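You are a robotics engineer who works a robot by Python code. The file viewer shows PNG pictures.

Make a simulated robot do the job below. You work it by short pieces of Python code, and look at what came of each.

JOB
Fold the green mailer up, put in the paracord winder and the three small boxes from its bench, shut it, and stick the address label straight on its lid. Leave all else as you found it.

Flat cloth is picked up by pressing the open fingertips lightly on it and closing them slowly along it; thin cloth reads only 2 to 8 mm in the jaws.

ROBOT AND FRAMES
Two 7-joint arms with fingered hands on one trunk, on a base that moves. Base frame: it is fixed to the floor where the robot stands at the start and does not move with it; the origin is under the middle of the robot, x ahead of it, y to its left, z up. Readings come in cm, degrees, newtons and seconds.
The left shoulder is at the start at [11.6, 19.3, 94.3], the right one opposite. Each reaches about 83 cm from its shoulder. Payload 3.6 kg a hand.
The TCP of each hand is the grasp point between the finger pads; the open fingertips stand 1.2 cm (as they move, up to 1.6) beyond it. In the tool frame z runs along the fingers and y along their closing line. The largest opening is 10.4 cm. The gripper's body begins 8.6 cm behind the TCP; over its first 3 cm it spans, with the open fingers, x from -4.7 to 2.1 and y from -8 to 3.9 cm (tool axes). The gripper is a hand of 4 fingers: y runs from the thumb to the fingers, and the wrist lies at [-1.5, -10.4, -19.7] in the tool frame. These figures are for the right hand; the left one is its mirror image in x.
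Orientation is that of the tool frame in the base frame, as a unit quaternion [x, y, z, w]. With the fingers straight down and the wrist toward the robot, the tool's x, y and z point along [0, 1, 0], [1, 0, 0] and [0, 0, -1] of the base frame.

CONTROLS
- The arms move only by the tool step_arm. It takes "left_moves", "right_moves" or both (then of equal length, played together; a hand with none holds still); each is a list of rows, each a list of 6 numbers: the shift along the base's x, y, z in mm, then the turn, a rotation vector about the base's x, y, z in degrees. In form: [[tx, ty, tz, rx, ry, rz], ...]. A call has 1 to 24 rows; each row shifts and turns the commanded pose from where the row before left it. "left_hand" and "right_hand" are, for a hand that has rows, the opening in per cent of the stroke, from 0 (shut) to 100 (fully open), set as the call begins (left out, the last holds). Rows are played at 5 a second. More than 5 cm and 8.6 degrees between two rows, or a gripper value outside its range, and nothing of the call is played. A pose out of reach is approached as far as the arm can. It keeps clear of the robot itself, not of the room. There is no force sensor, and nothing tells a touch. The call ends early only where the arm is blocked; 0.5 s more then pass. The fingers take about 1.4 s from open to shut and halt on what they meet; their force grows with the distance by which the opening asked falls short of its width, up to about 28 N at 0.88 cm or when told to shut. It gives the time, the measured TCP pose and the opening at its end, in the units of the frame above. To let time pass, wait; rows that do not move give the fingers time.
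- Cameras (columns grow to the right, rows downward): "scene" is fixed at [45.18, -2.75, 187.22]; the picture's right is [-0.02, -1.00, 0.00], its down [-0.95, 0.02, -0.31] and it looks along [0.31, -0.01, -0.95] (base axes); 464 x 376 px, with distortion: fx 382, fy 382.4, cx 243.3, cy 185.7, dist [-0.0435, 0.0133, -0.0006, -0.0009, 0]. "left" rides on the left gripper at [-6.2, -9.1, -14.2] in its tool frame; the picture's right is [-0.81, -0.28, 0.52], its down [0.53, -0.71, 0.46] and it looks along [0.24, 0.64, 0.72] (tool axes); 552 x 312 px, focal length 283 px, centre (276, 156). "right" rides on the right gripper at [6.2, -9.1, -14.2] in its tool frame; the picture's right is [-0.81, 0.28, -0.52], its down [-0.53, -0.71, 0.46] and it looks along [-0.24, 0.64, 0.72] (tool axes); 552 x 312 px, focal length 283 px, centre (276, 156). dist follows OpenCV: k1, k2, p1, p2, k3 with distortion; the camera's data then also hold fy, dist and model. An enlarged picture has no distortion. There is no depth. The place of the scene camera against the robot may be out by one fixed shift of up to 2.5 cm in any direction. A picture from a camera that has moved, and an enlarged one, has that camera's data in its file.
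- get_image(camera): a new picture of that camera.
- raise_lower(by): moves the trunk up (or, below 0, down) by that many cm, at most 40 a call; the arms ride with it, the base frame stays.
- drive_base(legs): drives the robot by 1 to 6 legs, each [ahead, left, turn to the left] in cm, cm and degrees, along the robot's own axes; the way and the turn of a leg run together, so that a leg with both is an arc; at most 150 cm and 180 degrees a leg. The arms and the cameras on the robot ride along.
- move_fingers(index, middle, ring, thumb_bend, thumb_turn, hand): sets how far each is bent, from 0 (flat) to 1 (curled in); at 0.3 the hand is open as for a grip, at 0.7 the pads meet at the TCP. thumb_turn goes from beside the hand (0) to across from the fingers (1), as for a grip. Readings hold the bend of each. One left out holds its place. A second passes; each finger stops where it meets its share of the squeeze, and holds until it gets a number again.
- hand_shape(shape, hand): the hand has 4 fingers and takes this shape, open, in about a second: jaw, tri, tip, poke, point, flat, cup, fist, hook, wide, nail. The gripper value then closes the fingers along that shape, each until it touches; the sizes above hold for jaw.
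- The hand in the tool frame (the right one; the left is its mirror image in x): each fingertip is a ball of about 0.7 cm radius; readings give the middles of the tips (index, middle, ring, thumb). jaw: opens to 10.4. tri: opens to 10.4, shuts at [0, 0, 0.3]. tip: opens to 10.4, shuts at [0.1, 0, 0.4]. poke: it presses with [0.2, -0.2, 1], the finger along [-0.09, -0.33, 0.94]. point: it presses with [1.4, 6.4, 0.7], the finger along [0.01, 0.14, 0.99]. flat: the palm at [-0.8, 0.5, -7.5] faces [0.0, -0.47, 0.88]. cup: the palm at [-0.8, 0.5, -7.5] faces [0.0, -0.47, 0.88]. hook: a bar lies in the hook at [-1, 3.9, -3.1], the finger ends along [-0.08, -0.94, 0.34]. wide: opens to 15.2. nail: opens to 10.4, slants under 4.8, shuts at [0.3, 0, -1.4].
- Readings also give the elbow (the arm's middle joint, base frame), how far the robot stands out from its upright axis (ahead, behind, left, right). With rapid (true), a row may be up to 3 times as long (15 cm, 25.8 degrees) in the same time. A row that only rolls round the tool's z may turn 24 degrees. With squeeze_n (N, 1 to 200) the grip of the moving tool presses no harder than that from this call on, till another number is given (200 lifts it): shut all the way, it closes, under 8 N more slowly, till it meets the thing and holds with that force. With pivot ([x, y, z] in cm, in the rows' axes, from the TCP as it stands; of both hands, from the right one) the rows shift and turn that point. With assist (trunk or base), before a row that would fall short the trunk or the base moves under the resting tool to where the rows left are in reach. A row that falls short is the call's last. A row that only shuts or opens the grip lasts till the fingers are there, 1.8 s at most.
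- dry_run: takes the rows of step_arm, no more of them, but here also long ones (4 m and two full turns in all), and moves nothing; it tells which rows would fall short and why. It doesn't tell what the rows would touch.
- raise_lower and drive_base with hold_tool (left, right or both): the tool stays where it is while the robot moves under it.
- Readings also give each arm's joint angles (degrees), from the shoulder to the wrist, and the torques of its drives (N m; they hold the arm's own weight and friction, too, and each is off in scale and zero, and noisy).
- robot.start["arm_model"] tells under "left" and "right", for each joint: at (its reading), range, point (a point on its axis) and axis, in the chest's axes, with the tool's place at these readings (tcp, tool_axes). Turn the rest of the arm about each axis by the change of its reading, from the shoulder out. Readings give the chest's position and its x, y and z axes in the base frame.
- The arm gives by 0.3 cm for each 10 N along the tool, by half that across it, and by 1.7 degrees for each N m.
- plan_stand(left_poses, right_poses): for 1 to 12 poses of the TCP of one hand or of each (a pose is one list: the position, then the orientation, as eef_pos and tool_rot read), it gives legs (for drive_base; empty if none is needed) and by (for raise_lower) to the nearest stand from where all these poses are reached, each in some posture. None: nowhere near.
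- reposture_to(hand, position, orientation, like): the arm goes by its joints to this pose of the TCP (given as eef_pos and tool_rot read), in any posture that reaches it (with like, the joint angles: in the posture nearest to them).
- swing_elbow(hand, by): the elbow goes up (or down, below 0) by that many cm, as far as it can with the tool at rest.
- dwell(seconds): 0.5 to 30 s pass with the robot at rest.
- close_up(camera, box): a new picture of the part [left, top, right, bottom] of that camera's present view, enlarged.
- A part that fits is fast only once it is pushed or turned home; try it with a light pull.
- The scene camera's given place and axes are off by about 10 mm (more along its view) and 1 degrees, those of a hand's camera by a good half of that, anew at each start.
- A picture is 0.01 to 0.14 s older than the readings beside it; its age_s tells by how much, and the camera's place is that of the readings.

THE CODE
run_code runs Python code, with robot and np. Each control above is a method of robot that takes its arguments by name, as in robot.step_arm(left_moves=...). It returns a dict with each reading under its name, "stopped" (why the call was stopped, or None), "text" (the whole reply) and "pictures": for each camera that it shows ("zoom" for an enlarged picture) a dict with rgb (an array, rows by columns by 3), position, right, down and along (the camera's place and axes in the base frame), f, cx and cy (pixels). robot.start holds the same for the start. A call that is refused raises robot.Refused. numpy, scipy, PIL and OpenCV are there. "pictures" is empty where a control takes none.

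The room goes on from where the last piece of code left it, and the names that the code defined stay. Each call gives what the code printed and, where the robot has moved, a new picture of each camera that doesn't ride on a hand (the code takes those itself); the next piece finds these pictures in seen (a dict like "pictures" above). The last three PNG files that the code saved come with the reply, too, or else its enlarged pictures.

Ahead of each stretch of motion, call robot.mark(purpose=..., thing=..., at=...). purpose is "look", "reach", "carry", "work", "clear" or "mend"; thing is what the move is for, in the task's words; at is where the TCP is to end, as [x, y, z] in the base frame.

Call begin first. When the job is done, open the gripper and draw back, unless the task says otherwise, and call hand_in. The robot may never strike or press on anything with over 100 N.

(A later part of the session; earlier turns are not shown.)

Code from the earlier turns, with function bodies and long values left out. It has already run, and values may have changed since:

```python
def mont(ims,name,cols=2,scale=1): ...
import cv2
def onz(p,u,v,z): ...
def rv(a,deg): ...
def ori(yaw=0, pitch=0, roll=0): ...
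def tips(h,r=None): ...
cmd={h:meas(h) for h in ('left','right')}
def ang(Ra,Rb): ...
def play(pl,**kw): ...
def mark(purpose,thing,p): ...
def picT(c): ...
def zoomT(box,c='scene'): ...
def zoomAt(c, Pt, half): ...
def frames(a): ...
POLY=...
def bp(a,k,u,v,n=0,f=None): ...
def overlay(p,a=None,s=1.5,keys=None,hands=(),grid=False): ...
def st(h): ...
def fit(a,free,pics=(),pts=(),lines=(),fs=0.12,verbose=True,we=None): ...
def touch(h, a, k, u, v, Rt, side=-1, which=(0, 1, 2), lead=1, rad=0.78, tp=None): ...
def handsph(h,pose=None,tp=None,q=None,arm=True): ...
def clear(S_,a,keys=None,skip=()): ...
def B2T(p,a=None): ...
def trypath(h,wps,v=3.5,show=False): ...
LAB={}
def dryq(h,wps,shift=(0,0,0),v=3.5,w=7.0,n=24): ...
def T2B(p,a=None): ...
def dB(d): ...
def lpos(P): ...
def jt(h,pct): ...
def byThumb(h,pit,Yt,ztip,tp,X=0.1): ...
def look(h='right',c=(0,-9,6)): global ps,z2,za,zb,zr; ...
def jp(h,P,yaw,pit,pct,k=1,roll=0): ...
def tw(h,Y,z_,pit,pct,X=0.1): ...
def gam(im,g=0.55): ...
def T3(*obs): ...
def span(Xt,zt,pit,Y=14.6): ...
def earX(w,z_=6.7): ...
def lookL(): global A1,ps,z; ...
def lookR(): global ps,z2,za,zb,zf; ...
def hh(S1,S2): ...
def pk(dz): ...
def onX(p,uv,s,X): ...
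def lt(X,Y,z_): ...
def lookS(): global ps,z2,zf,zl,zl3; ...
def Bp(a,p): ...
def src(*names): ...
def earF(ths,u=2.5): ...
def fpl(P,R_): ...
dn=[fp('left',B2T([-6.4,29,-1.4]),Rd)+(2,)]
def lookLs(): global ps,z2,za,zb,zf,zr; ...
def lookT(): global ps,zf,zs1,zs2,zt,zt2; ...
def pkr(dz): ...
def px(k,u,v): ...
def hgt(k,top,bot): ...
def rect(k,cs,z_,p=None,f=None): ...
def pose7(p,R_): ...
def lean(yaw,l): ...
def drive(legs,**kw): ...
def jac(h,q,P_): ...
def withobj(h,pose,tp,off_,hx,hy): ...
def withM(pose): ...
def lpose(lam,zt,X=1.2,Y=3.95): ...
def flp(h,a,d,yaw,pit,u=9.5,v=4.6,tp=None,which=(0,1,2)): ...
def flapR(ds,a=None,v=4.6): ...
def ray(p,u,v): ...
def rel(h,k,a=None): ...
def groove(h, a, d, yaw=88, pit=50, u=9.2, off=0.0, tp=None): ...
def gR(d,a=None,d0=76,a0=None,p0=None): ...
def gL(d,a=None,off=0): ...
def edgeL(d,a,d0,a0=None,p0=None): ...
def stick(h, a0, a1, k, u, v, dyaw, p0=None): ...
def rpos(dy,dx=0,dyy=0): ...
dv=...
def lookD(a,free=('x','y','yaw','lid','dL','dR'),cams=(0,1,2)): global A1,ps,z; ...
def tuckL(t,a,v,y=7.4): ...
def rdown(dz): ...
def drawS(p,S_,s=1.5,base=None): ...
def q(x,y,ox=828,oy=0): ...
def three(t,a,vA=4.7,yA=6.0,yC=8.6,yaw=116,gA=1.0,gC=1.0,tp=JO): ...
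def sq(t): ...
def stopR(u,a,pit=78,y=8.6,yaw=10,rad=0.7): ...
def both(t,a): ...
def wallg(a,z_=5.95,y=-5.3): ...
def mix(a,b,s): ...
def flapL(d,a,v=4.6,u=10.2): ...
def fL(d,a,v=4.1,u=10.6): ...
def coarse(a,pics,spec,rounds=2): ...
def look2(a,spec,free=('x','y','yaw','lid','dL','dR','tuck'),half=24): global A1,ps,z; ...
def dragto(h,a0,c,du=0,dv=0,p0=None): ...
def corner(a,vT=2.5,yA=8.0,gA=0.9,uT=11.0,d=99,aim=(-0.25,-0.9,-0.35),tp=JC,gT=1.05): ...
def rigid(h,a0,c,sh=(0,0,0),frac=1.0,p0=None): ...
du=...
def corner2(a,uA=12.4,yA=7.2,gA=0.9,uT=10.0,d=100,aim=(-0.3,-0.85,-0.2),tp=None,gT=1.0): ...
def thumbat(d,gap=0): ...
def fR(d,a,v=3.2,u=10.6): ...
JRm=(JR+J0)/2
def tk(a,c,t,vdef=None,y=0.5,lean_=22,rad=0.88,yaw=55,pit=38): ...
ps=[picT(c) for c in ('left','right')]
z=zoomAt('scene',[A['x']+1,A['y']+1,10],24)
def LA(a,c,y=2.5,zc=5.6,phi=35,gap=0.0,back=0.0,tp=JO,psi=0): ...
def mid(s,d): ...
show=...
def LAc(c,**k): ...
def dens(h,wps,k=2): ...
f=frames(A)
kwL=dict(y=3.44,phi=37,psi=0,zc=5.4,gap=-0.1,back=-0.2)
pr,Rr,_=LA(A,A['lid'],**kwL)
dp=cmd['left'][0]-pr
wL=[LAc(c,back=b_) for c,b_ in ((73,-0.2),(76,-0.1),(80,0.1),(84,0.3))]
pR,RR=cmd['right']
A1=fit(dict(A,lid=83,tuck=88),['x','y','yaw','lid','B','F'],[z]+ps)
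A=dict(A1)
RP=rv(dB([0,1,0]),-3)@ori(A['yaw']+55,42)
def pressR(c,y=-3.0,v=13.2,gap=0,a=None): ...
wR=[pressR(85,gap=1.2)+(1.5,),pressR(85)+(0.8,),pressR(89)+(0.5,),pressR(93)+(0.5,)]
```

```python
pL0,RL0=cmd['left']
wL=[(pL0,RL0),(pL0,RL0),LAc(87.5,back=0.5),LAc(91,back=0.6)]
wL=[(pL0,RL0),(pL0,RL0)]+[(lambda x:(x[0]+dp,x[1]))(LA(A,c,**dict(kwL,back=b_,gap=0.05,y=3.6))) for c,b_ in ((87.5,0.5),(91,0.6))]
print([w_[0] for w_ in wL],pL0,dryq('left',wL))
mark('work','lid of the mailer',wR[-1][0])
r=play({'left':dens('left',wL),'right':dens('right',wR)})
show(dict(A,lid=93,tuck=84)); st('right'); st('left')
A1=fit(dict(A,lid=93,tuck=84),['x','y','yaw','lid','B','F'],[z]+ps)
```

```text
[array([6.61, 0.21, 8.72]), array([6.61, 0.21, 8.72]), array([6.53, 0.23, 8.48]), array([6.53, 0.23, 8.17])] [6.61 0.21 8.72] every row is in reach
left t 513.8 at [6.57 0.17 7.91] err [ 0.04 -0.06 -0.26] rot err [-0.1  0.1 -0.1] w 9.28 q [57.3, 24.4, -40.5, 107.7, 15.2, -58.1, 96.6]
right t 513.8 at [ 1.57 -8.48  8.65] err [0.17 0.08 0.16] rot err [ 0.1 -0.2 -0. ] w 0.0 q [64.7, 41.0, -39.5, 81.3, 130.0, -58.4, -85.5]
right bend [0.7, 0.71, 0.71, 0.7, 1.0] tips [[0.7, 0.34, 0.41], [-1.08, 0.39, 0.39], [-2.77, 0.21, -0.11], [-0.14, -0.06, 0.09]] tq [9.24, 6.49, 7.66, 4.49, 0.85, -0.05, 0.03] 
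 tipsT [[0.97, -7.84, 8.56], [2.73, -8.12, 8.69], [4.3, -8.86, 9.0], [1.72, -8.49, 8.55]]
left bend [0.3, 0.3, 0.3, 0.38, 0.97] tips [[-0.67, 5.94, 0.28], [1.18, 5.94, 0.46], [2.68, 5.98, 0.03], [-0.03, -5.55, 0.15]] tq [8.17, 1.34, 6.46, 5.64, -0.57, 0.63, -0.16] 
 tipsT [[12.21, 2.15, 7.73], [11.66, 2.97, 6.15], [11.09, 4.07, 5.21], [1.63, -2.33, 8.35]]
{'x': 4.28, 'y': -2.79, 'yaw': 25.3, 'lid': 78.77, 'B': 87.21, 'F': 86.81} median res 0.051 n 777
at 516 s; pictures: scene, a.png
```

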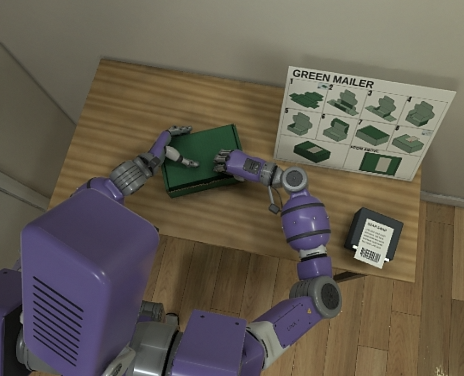

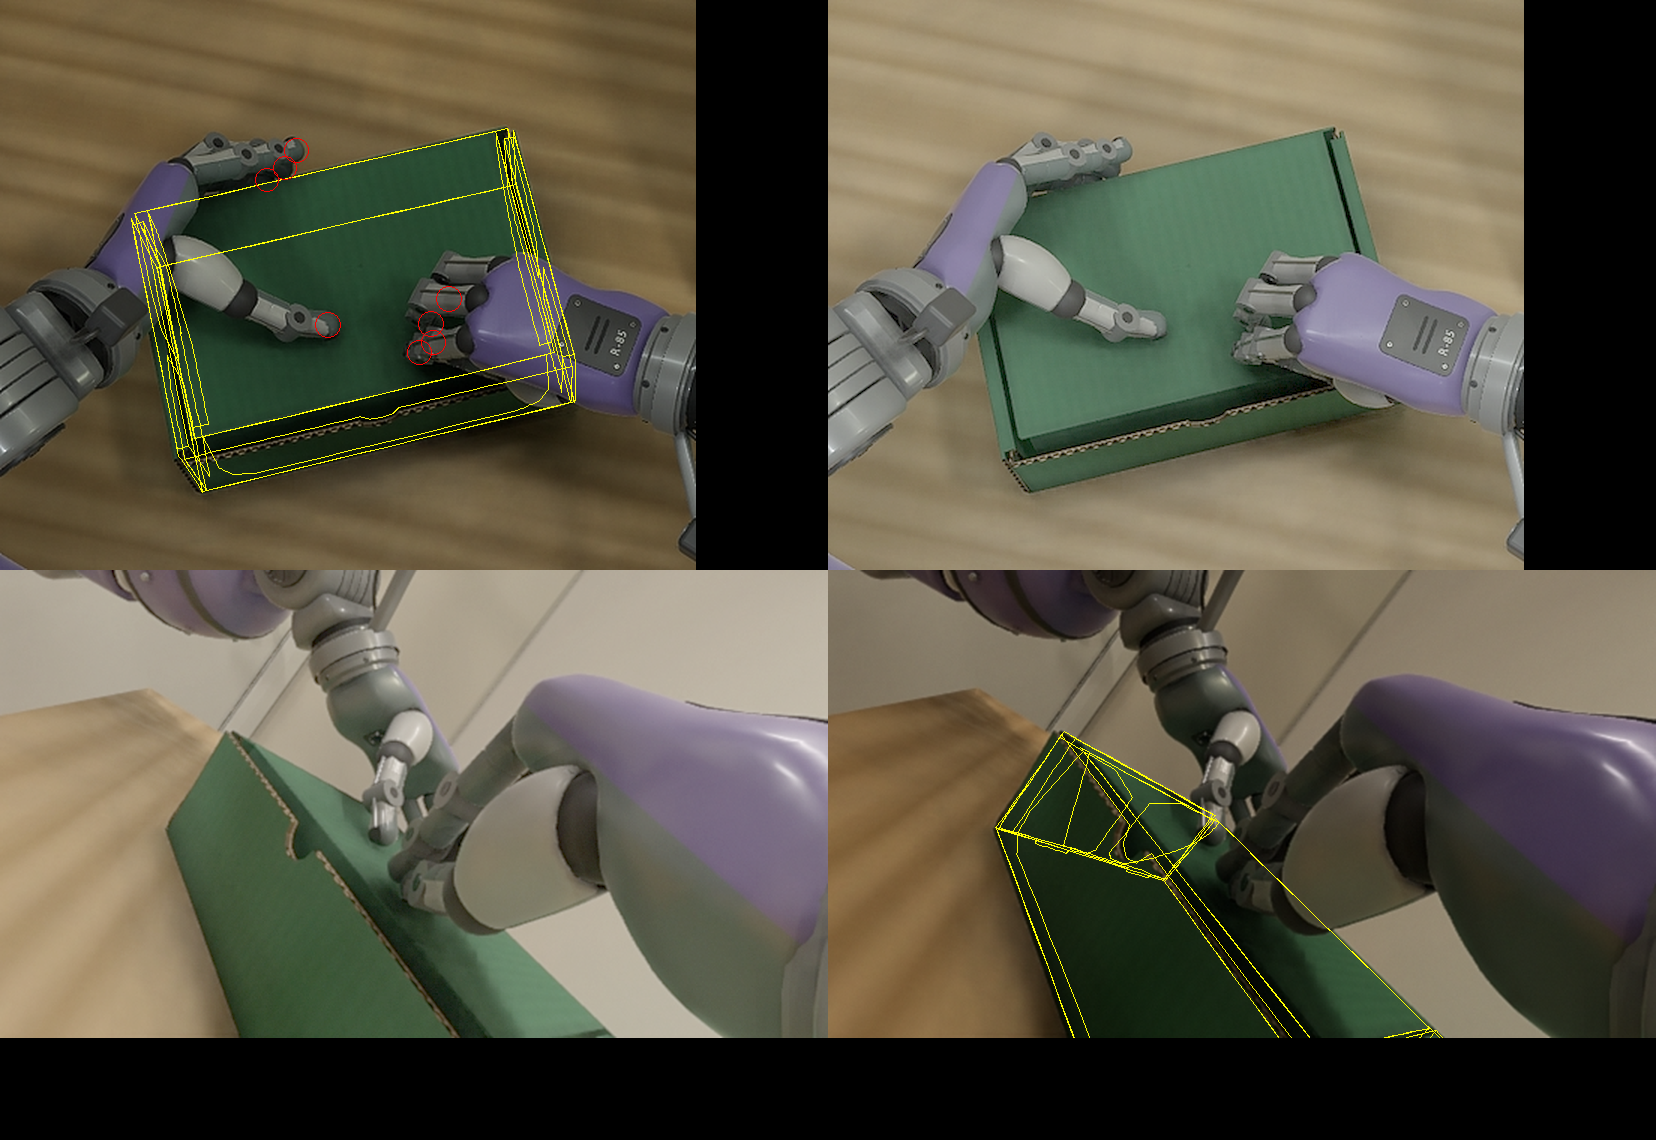

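```python
A=fit(dict(A,lid=91,tuck=84),['x','y','yaw'],[z]+ps)
pR,RR=cmd['right']
mark('work','lid of the mailer',pR-[0,0,0.8])
r=play({'right':[(pR-[0,0,d],RR) for d in (0.2,0.4,0.6,0.8)]})
show(dict(A,lid=93.5,tuck=84)); st('right'); st('left')
```

```text
{'x': 4.26, 'y': -2.78, 'yaw': 25.38} median res 0.056 n 777
right t 517.6 at [ 1.42 -8.38  7.99] err [0.01 0.17 0.3 ] rot err [-0.  -0.2 -0. ] w 0.0 q [64.1, 40.6, -39.2, 80.5, 129.9, -58.8, -86.6]
right bend [0.69, 0.71, 0.71, 0.7, 1.0] tips [[0.74, 0.52, 0.48], [-1.08, 0.39, 0.39], [-2.77, 0.21, -0.11], [-0.08, 0.0, 0.1]] tq [8.21, 5.96, 5.8, 3.65, 0.31, -0.11, 0.03] 
 tipsT [[0.81, -7.56, 7.97], [2.57, -8.02, 8.03], [4.15, -8.76, 8.34], [1.51, -8.33, 7.92]]
left bend [0.3, 0.3, 0.3, 0.33, 0.98] tips [[-0.67, 5.94, 0.28], [1.18, 5.94, 0.46], [2.68, 5.98, 0.03], [-0.02, -5.89, 0.21]] tq [9.03, 0.58, 7.04, 6.43, -0.38, 1.01, -0.1] 
 tipsT [[12.23, 2.17, 7.73], [11.68, 2.99, 6.15], [11.11, 4.09, 5.21], [1.36, -2.51, 8.32]]
at 519 s; pictures: scene, a.png
```

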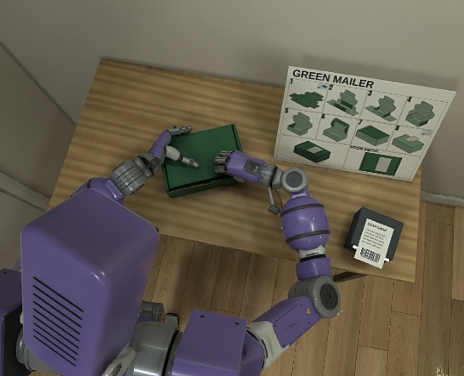

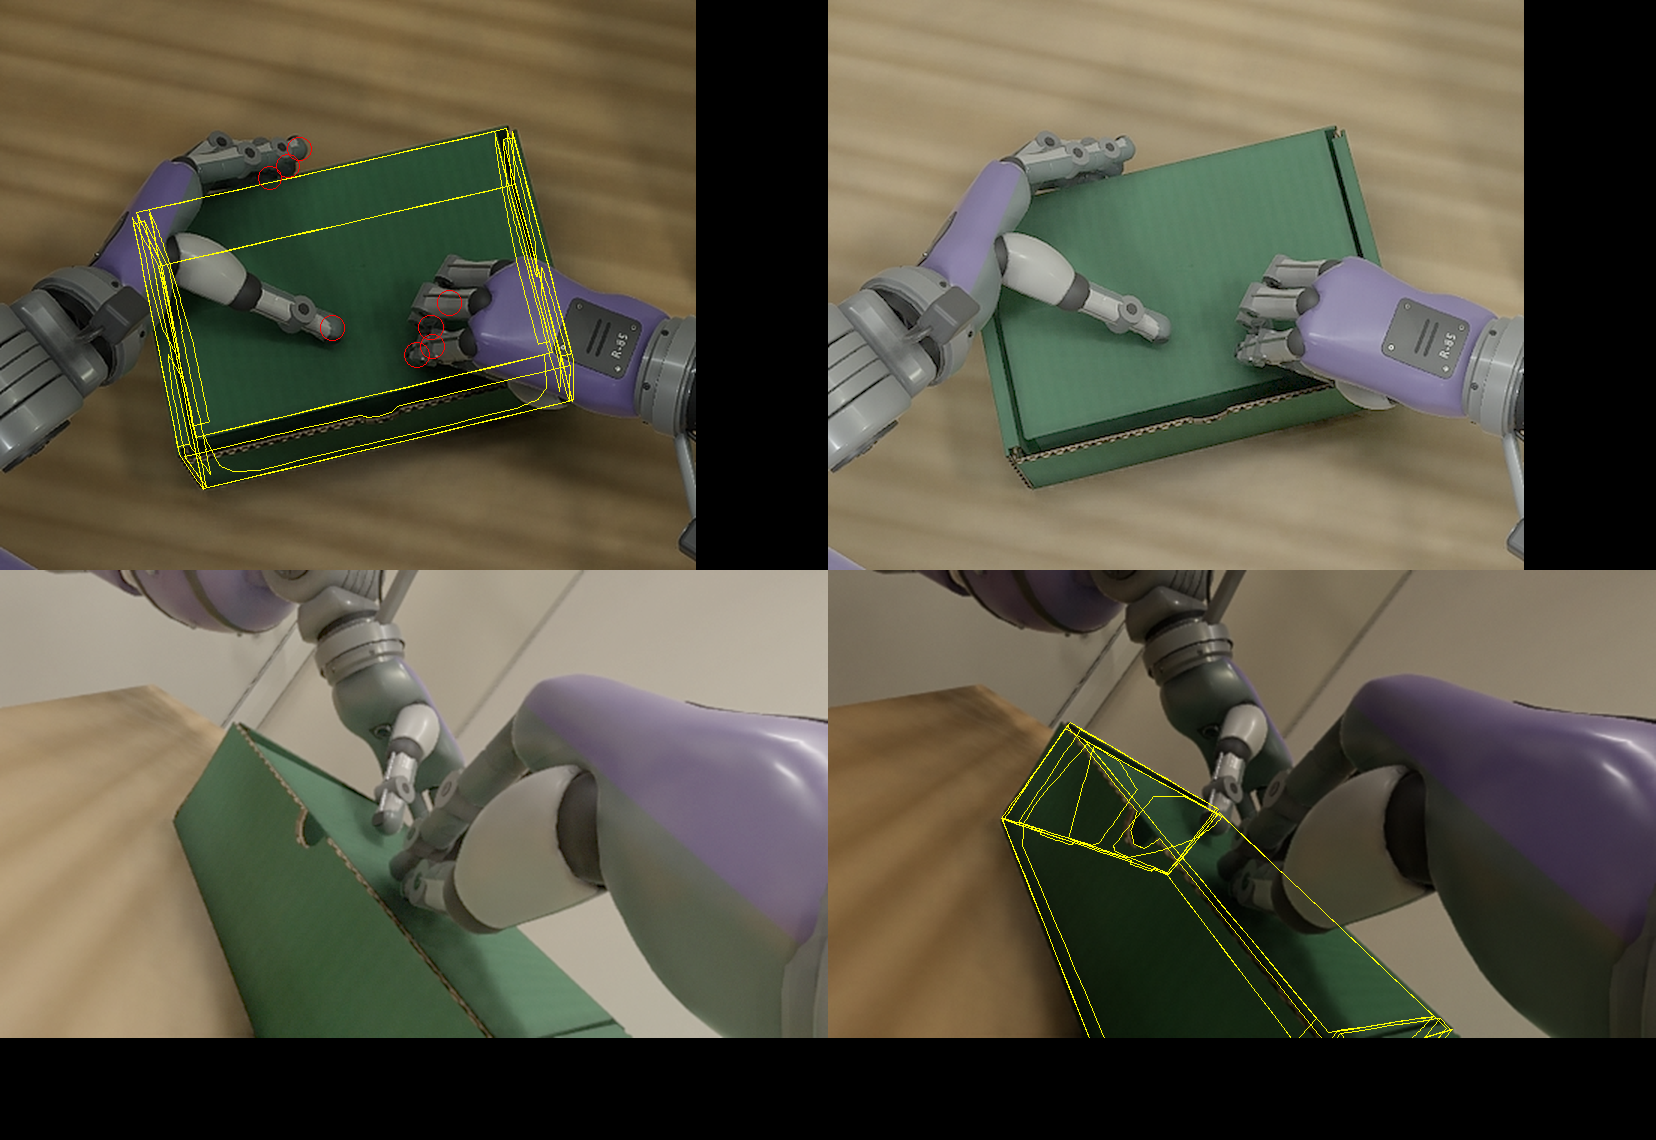

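```python
pR,RR=cmd['right']
mark('work','lid of the mailer',pR-[0,0,0.45])
r=play({'right':[(pR-[0,0,d],RR) for d in (0.2,0.45,0.45,0.45)]})
show(dict(A,lid=94.5,tuck=84)); st('right'); st('left')
```

```text
right t 519.7 at [ 1.52 -8.68  7.77] err [ 0.12 -0.12  0.53] rot err [ 0.3 -0.2  0.1] w 0.0 q [63.9, 40.2, -39.1, 79.7, 130.1, -59.3, -87.2]
right bend [0.7, 0.71, 0.71, 0.72, 1.0] tips [[0.55, 0.45, 0.35], [-1.22, 0.42, 0.45], [-2.77, 0.21, -0.11], [-0.13, 0.16, 0.07]] tq [7.24, 6.12, 4.54, 2.67, -0.48, 0.4, -0.1] 
 tipsT [[1.07, -8.03, 7.81], [2.83, -8.27, 7.79], [4.26, -9.05, 8.12], [1.68, -8.54, 7.84]]
left bend [0.3, 0.3, 0.3, 0.33, 0.98] tips [[-0.67, 5.94, 0.28], [1.18, 5.94, 0.46], [2.68, 5.98, 0.03], [-0.02, -5.89, 0.21]] tq [8.99, 1.12, 6.91, 6.34, -0.33, 1.01, -0.05] 
 tipsT [[12.19, 2.17, 7.77], [11.65, 2.98, 6.18], [11.07, 4.08, 5.24], [1.32, -2.5, 8.35]]
at 520 s; pictures: scene, a.png
```

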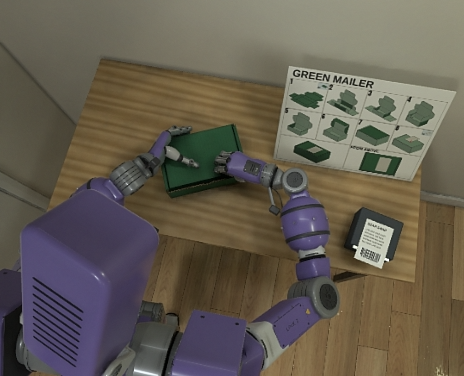

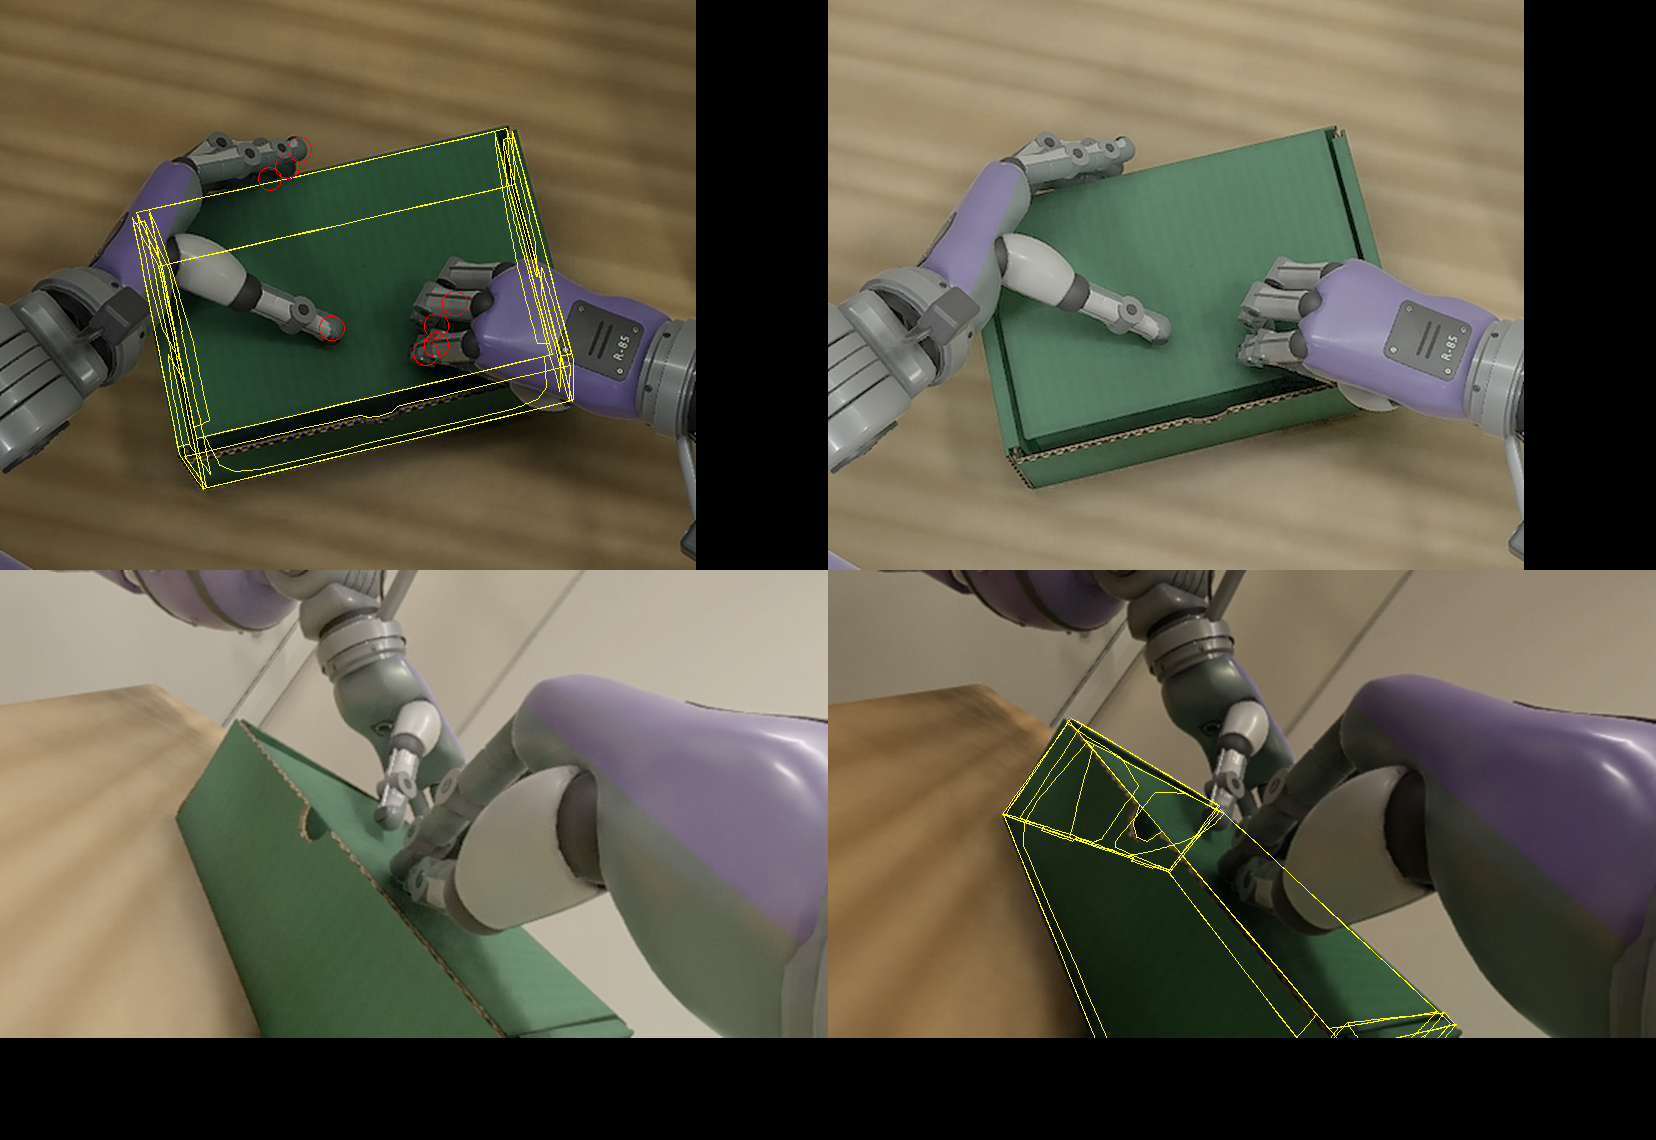

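```python
pR,RR=cmd['right']
mark('clear','lid of the mailer',pR+[0,0,3.0])
r=play({'right':[(pR+[0,0,d],RR) for d in (0.25,0.5,0.8,1.15,1.6,2.2,3.0)]})
show(dict(A,lid=93.5,tuck=84)); st('right'); st('left')
```

```text
right t 521.6 at [ 1.48 -8.46 10.42] err [0.07 0.1  0.18] rot err [-0.1 -0.1  0.1] w 0.0 q [65.4, 41.8, -38.7, 83.5, 129.0, -58.2, -82.5]
right bend [0.7, 0.71, 0.71, 0.7, 1.0] tips [[0.55, 0.45, 0.35], [-1.22, 0.42, 0.45], [-2.77, 0.21, -0.11], [-0.15, 0.14, 0.11]] tq [9.5, 6.13, 8.12, 4.45, 1.03, 0.28, 0.1] 
 tipsT [[1.02, -7.81, 10.45], [2.78, -8.05, 10.44], [4.21, -8.84, 10.77], [1.65, -8.31, 10.44]]
left bend [0.3, 0.3, 0.3, 0.33, 0.98] tips [[-0.67, 5.94, 0.28], [1.18, 5.94, 0.46], [2.68, 5.98, 0.03], [-0.02, -5.89, 0.21]] tq [9.1, 1.06, 6.83, 6.33, -0.35, 0.97, -0.05] 
 tipsT [[12.26, 2.18, 7.72], [11.71, 2.99, 6.14], [11.14, 4.09, 5.2], [1.38, -2.48, 8.33]]
at 522 s; pictures: scene, a.png
```

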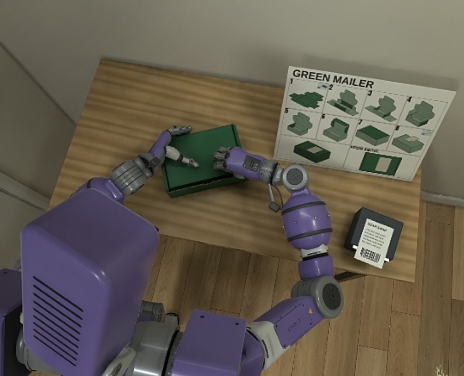

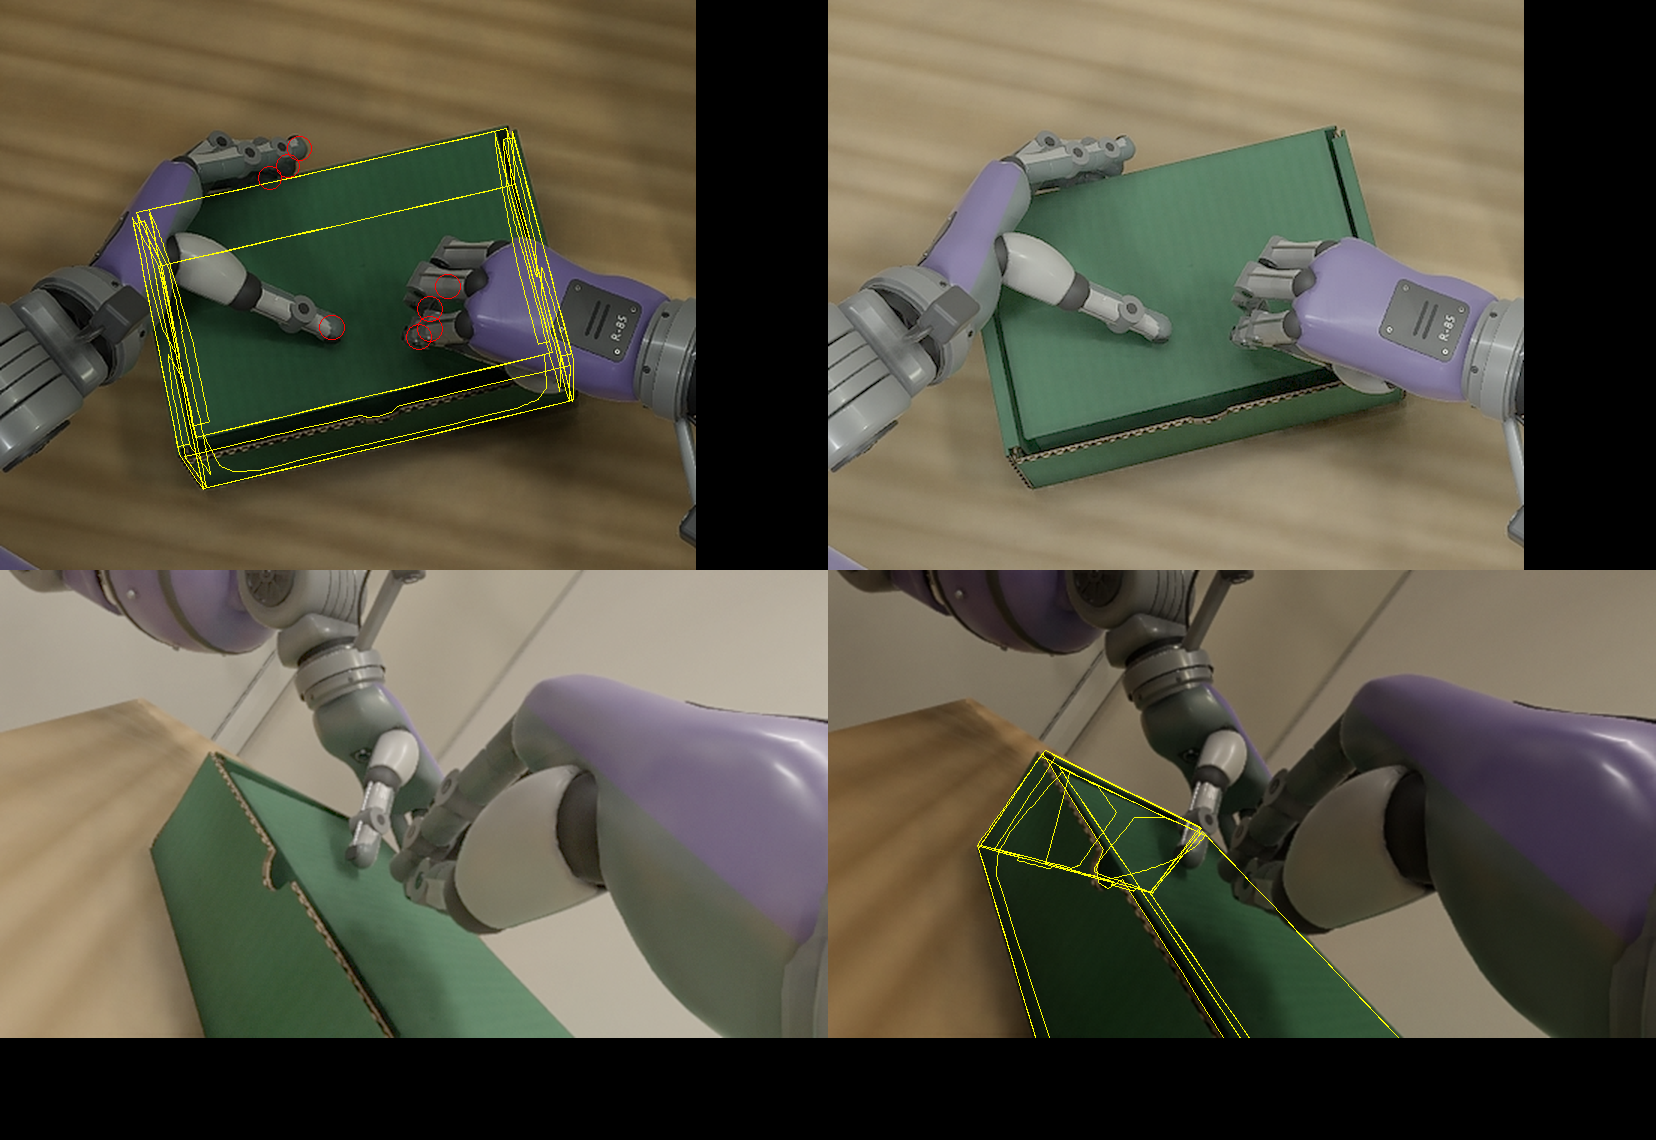

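```python
import time
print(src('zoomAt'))
Pc=B2T([-6.5,3,7])
z1=zoomAt('right',Pc,7); z1b=zoomAt('left',B2T([0,0,7]),10)
time.sleep(3)
z2=zoomAt('right',Pc,7); z3=zoomAt('scene',B2T([0,0,7]),16)
mont([gam(overlay(z1,None,1.5)),gam(overlay(z2,None,1.5)),gam(overlay(z1b,None,1.5)),gam(overlay(z3,None,1.5))],'a.png')
```

```text
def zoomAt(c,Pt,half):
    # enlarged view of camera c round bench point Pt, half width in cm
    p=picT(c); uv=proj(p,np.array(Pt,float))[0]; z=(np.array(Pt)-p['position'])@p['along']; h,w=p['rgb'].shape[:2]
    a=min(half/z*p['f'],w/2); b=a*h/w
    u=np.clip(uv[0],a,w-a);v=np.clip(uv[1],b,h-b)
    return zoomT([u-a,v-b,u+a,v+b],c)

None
at 522 s; pictures: a.png
```

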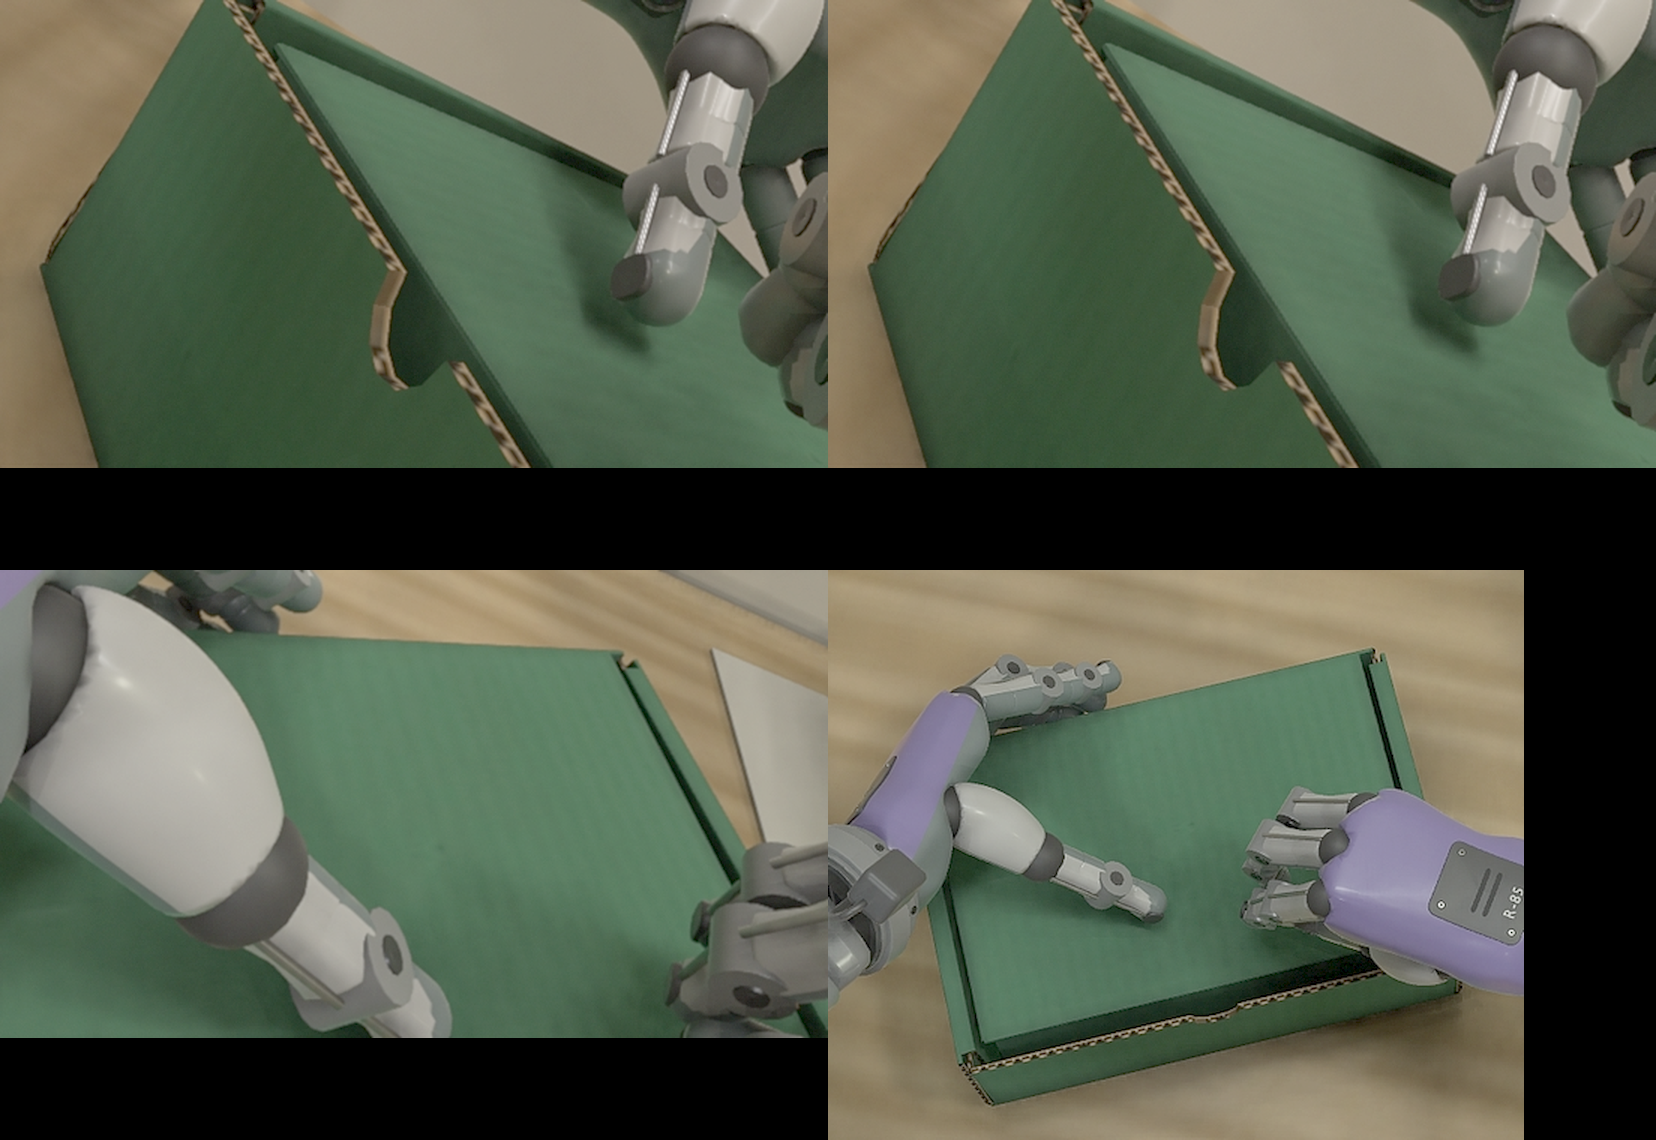

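```python
print(LAB)
zl=zoomAt('scene',[-9,-54,7],13)
zc=zoomT([355,95,445,180],'scene') if False else None
pS=picT('scene')
zc=zoomT([345,108,440,185],'scene'); zc2=zoomT([270,60,460,200],'scene')
zh=zoomAt('left',[-9,-54,7],14)
mont([gam(overlay(zl,None,1.5)),overlay(zc,None,1.5),overlay(zc2,None,1.5),overlay(zh,None,1.5)],'a.png')
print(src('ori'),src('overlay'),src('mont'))
```

```text
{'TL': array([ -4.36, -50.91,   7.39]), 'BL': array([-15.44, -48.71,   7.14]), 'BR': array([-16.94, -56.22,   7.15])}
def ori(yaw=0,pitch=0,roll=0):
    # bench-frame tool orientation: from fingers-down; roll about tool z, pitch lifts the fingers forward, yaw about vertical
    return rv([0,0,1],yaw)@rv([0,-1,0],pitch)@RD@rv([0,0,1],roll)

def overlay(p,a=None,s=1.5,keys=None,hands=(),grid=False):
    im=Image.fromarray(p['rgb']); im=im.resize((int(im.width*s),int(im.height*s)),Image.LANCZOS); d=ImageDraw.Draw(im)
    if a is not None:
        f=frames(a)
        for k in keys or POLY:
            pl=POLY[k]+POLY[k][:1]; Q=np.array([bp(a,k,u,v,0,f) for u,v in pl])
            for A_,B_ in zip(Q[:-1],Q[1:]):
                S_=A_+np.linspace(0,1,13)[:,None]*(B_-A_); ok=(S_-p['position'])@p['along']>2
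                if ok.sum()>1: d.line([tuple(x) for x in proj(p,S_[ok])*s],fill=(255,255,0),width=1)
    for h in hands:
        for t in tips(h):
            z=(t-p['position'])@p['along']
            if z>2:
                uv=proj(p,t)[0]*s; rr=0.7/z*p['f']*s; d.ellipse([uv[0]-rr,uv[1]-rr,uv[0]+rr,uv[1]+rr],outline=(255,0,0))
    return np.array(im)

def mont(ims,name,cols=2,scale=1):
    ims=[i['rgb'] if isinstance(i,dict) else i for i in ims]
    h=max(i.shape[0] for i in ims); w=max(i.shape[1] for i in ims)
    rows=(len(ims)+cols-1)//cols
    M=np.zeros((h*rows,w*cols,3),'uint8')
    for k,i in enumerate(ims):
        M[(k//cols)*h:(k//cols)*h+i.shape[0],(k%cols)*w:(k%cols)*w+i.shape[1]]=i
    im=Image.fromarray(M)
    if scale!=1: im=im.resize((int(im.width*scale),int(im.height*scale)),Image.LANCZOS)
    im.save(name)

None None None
at 522 s; pictures: a.png
```

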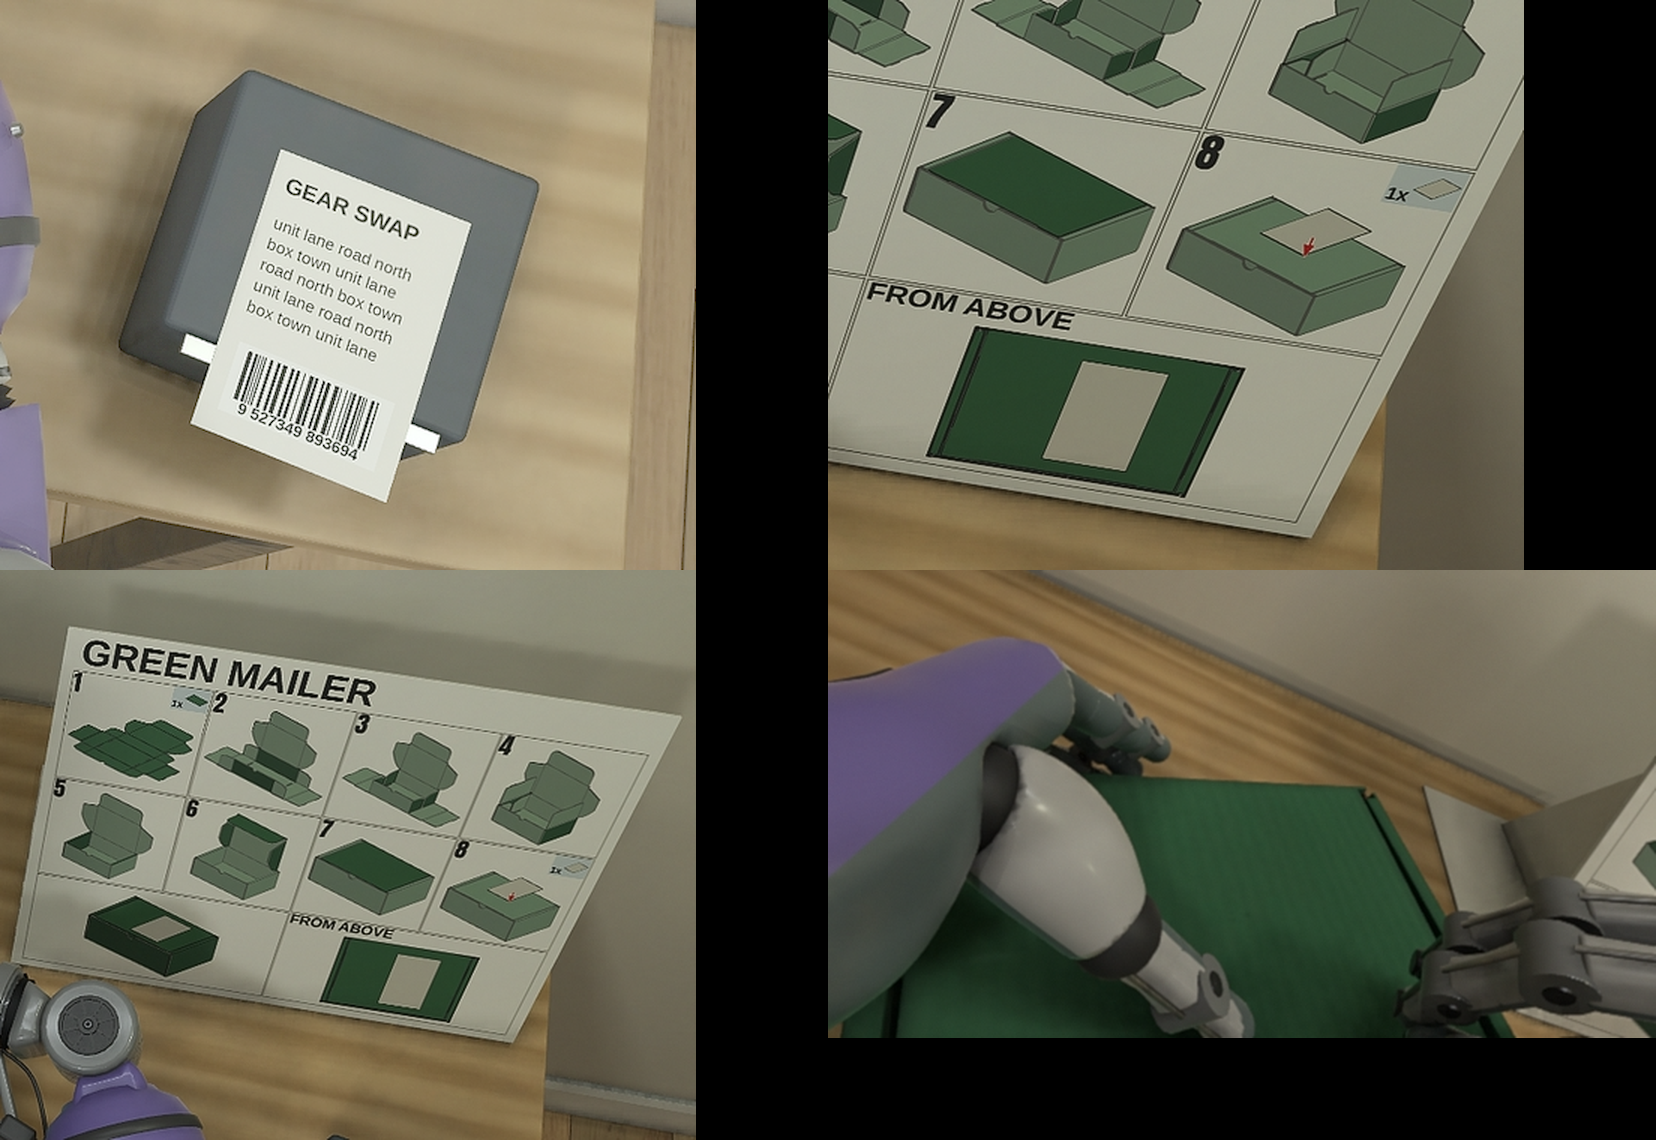

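```python
Hm=cv2.getPerspectiveTransform(np.float32([(976,327),(1244,369),(1185,497),(927,455)]),np.float32([(7.6,11.65),(7.6,-11.65),(-7.6,-11.65),(-7.6,11.65)]))
c_=cv2.perspectiveTransform(np.float32([[(1083,361),(1168,374),(1126,471),(1043,458)]]),Hm)[0]; print(c_.round(2),c_.mean(0))
LC=np.array([onz(zl,q(x,y,0,0),7.2) for x,y in ((281,149),(471,224),(387,502),(191,423))]).reshape(4,3); print(LC)
dv=(LC[0]+LC[1]-LC[2]-LC[3])/2; du=(LC[0]+LC[3]-LC[1]-LC[2])/2
print(np.linalg.norm(dv),np.linalg.norm(du),np.degrees(np.arctan2(dv[1],dv[0])),np.degrees(np.arctan2(du[1],du[0]))-90)
bar=np.array([onz(zl,q(x,y,0,0),7.1) for x,y in ((181,350),(435,453))]).reshape(2,3); dn=dv/np.linalg.norm(dv); E0=(LC[2]+LC[3])/2; print('bar',(bar-E0)@dn)
yl=np.degrees(np.arctan2(dv[1],dv[0]))
for pit in (65,75,82,90):
    Rg=ori(yl,pit); pg=E0+dn*1.0
    wp=[(np.array([-14,-25,17.]),ori(40,55)),(pg-dn*6+[0,2,2],Rg),(pg,Rg)]
    print(pit,dryq('right',wp)); Q=trypath('right',wp)
```

```text
[[ 5.74  1.69]
 [ 5.78 -5.7 ]
 [-5.73 -5.76]
 [-5.78  1.67]] [ 0.   -2.03]
Traceback (most recent call last):
  File "code330", line 3, in <module>
    LC=np.array([onz(zl,q(x,y,0,0),7.2) for x,y in ((281,149),(471,224),(387,502),(191,423))]).reshape(4,3); print(LC)
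                 ~~~^^^^^^^^^^^^^^^^^^^
TypeError: onz() missing 1 required positional argument: 'z'
at 522 s; pictures: none, as the robot has not moved
```

```python
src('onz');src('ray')
LC=np.array([onz(zl,*q(x,y,0,0),7.2) for x,y in ((281,149),(471,224),(387,502),(191,423))]).reshape(4,3); print(LC)
dv=(LC[0]+LC[1]-LC[2]-LC[3])/2; du=(LC[0]+LC[3]-LC[1]-LC[2])/2
print(np.linalg.norm(dv),np.linalg.norm(du),np.degrees(np.arctan2(dv[1],dv[0])),np.degrees(np.arctan2(du[1],du[0]))-90)
bar=np.array([onz(zl,*q(x,y,0,0),7.1) for x,y in ((181,350),(435,453))]).reshape(2,3); dn=dv/np.linalg.norm(dv); E0=(LC[2]+LC[3])/2; print('bar',(bar-E0)@dn)
yl=np.degrees(np.arctan2(dv[1],dv[0]))
for pit in (65,75,82,90):
    Rg=ori(yl,pit); pg=E0+dn*1.0
    wp=[(np.array([-14,-25,17.]),ori(40,55)),(pg-dn*6+[0,2,2],Rg),(pg,Rg)]
    print(pit,dryq('right',wp)); Q=trypath('right',wp)
```

```text
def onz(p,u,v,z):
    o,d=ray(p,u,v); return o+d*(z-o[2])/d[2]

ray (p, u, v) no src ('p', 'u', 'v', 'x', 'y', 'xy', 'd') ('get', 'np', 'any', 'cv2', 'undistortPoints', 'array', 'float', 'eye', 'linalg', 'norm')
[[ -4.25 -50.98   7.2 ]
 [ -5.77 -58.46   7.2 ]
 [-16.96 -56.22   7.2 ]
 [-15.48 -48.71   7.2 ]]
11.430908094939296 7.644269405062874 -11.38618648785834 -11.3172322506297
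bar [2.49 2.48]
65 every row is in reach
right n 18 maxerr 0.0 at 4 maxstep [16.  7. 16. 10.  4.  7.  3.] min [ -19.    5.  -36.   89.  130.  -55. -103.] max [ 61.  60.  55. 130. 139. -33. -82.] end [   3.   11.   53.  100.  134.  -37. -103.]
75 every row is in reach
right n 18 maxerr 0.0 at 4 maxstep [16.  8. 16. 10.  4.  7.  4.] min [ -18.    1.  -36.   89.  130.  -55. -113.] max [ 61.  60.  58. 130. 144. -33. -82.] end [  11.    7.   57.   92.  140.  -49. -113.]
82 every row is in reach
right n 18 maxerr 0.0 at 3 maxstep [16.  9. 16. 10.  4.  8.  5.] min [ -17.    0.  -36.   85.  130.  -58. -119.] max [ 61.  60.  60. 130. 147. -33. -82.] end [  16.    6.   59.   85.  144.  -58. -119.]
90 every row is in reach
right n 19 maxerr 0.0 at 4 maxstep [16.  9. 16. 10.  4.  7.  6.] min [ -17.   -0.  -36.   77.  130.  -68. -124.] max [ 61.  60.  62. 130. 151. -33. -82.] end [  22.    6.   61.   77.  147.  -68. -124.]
at 522 s; pictures: scene
```

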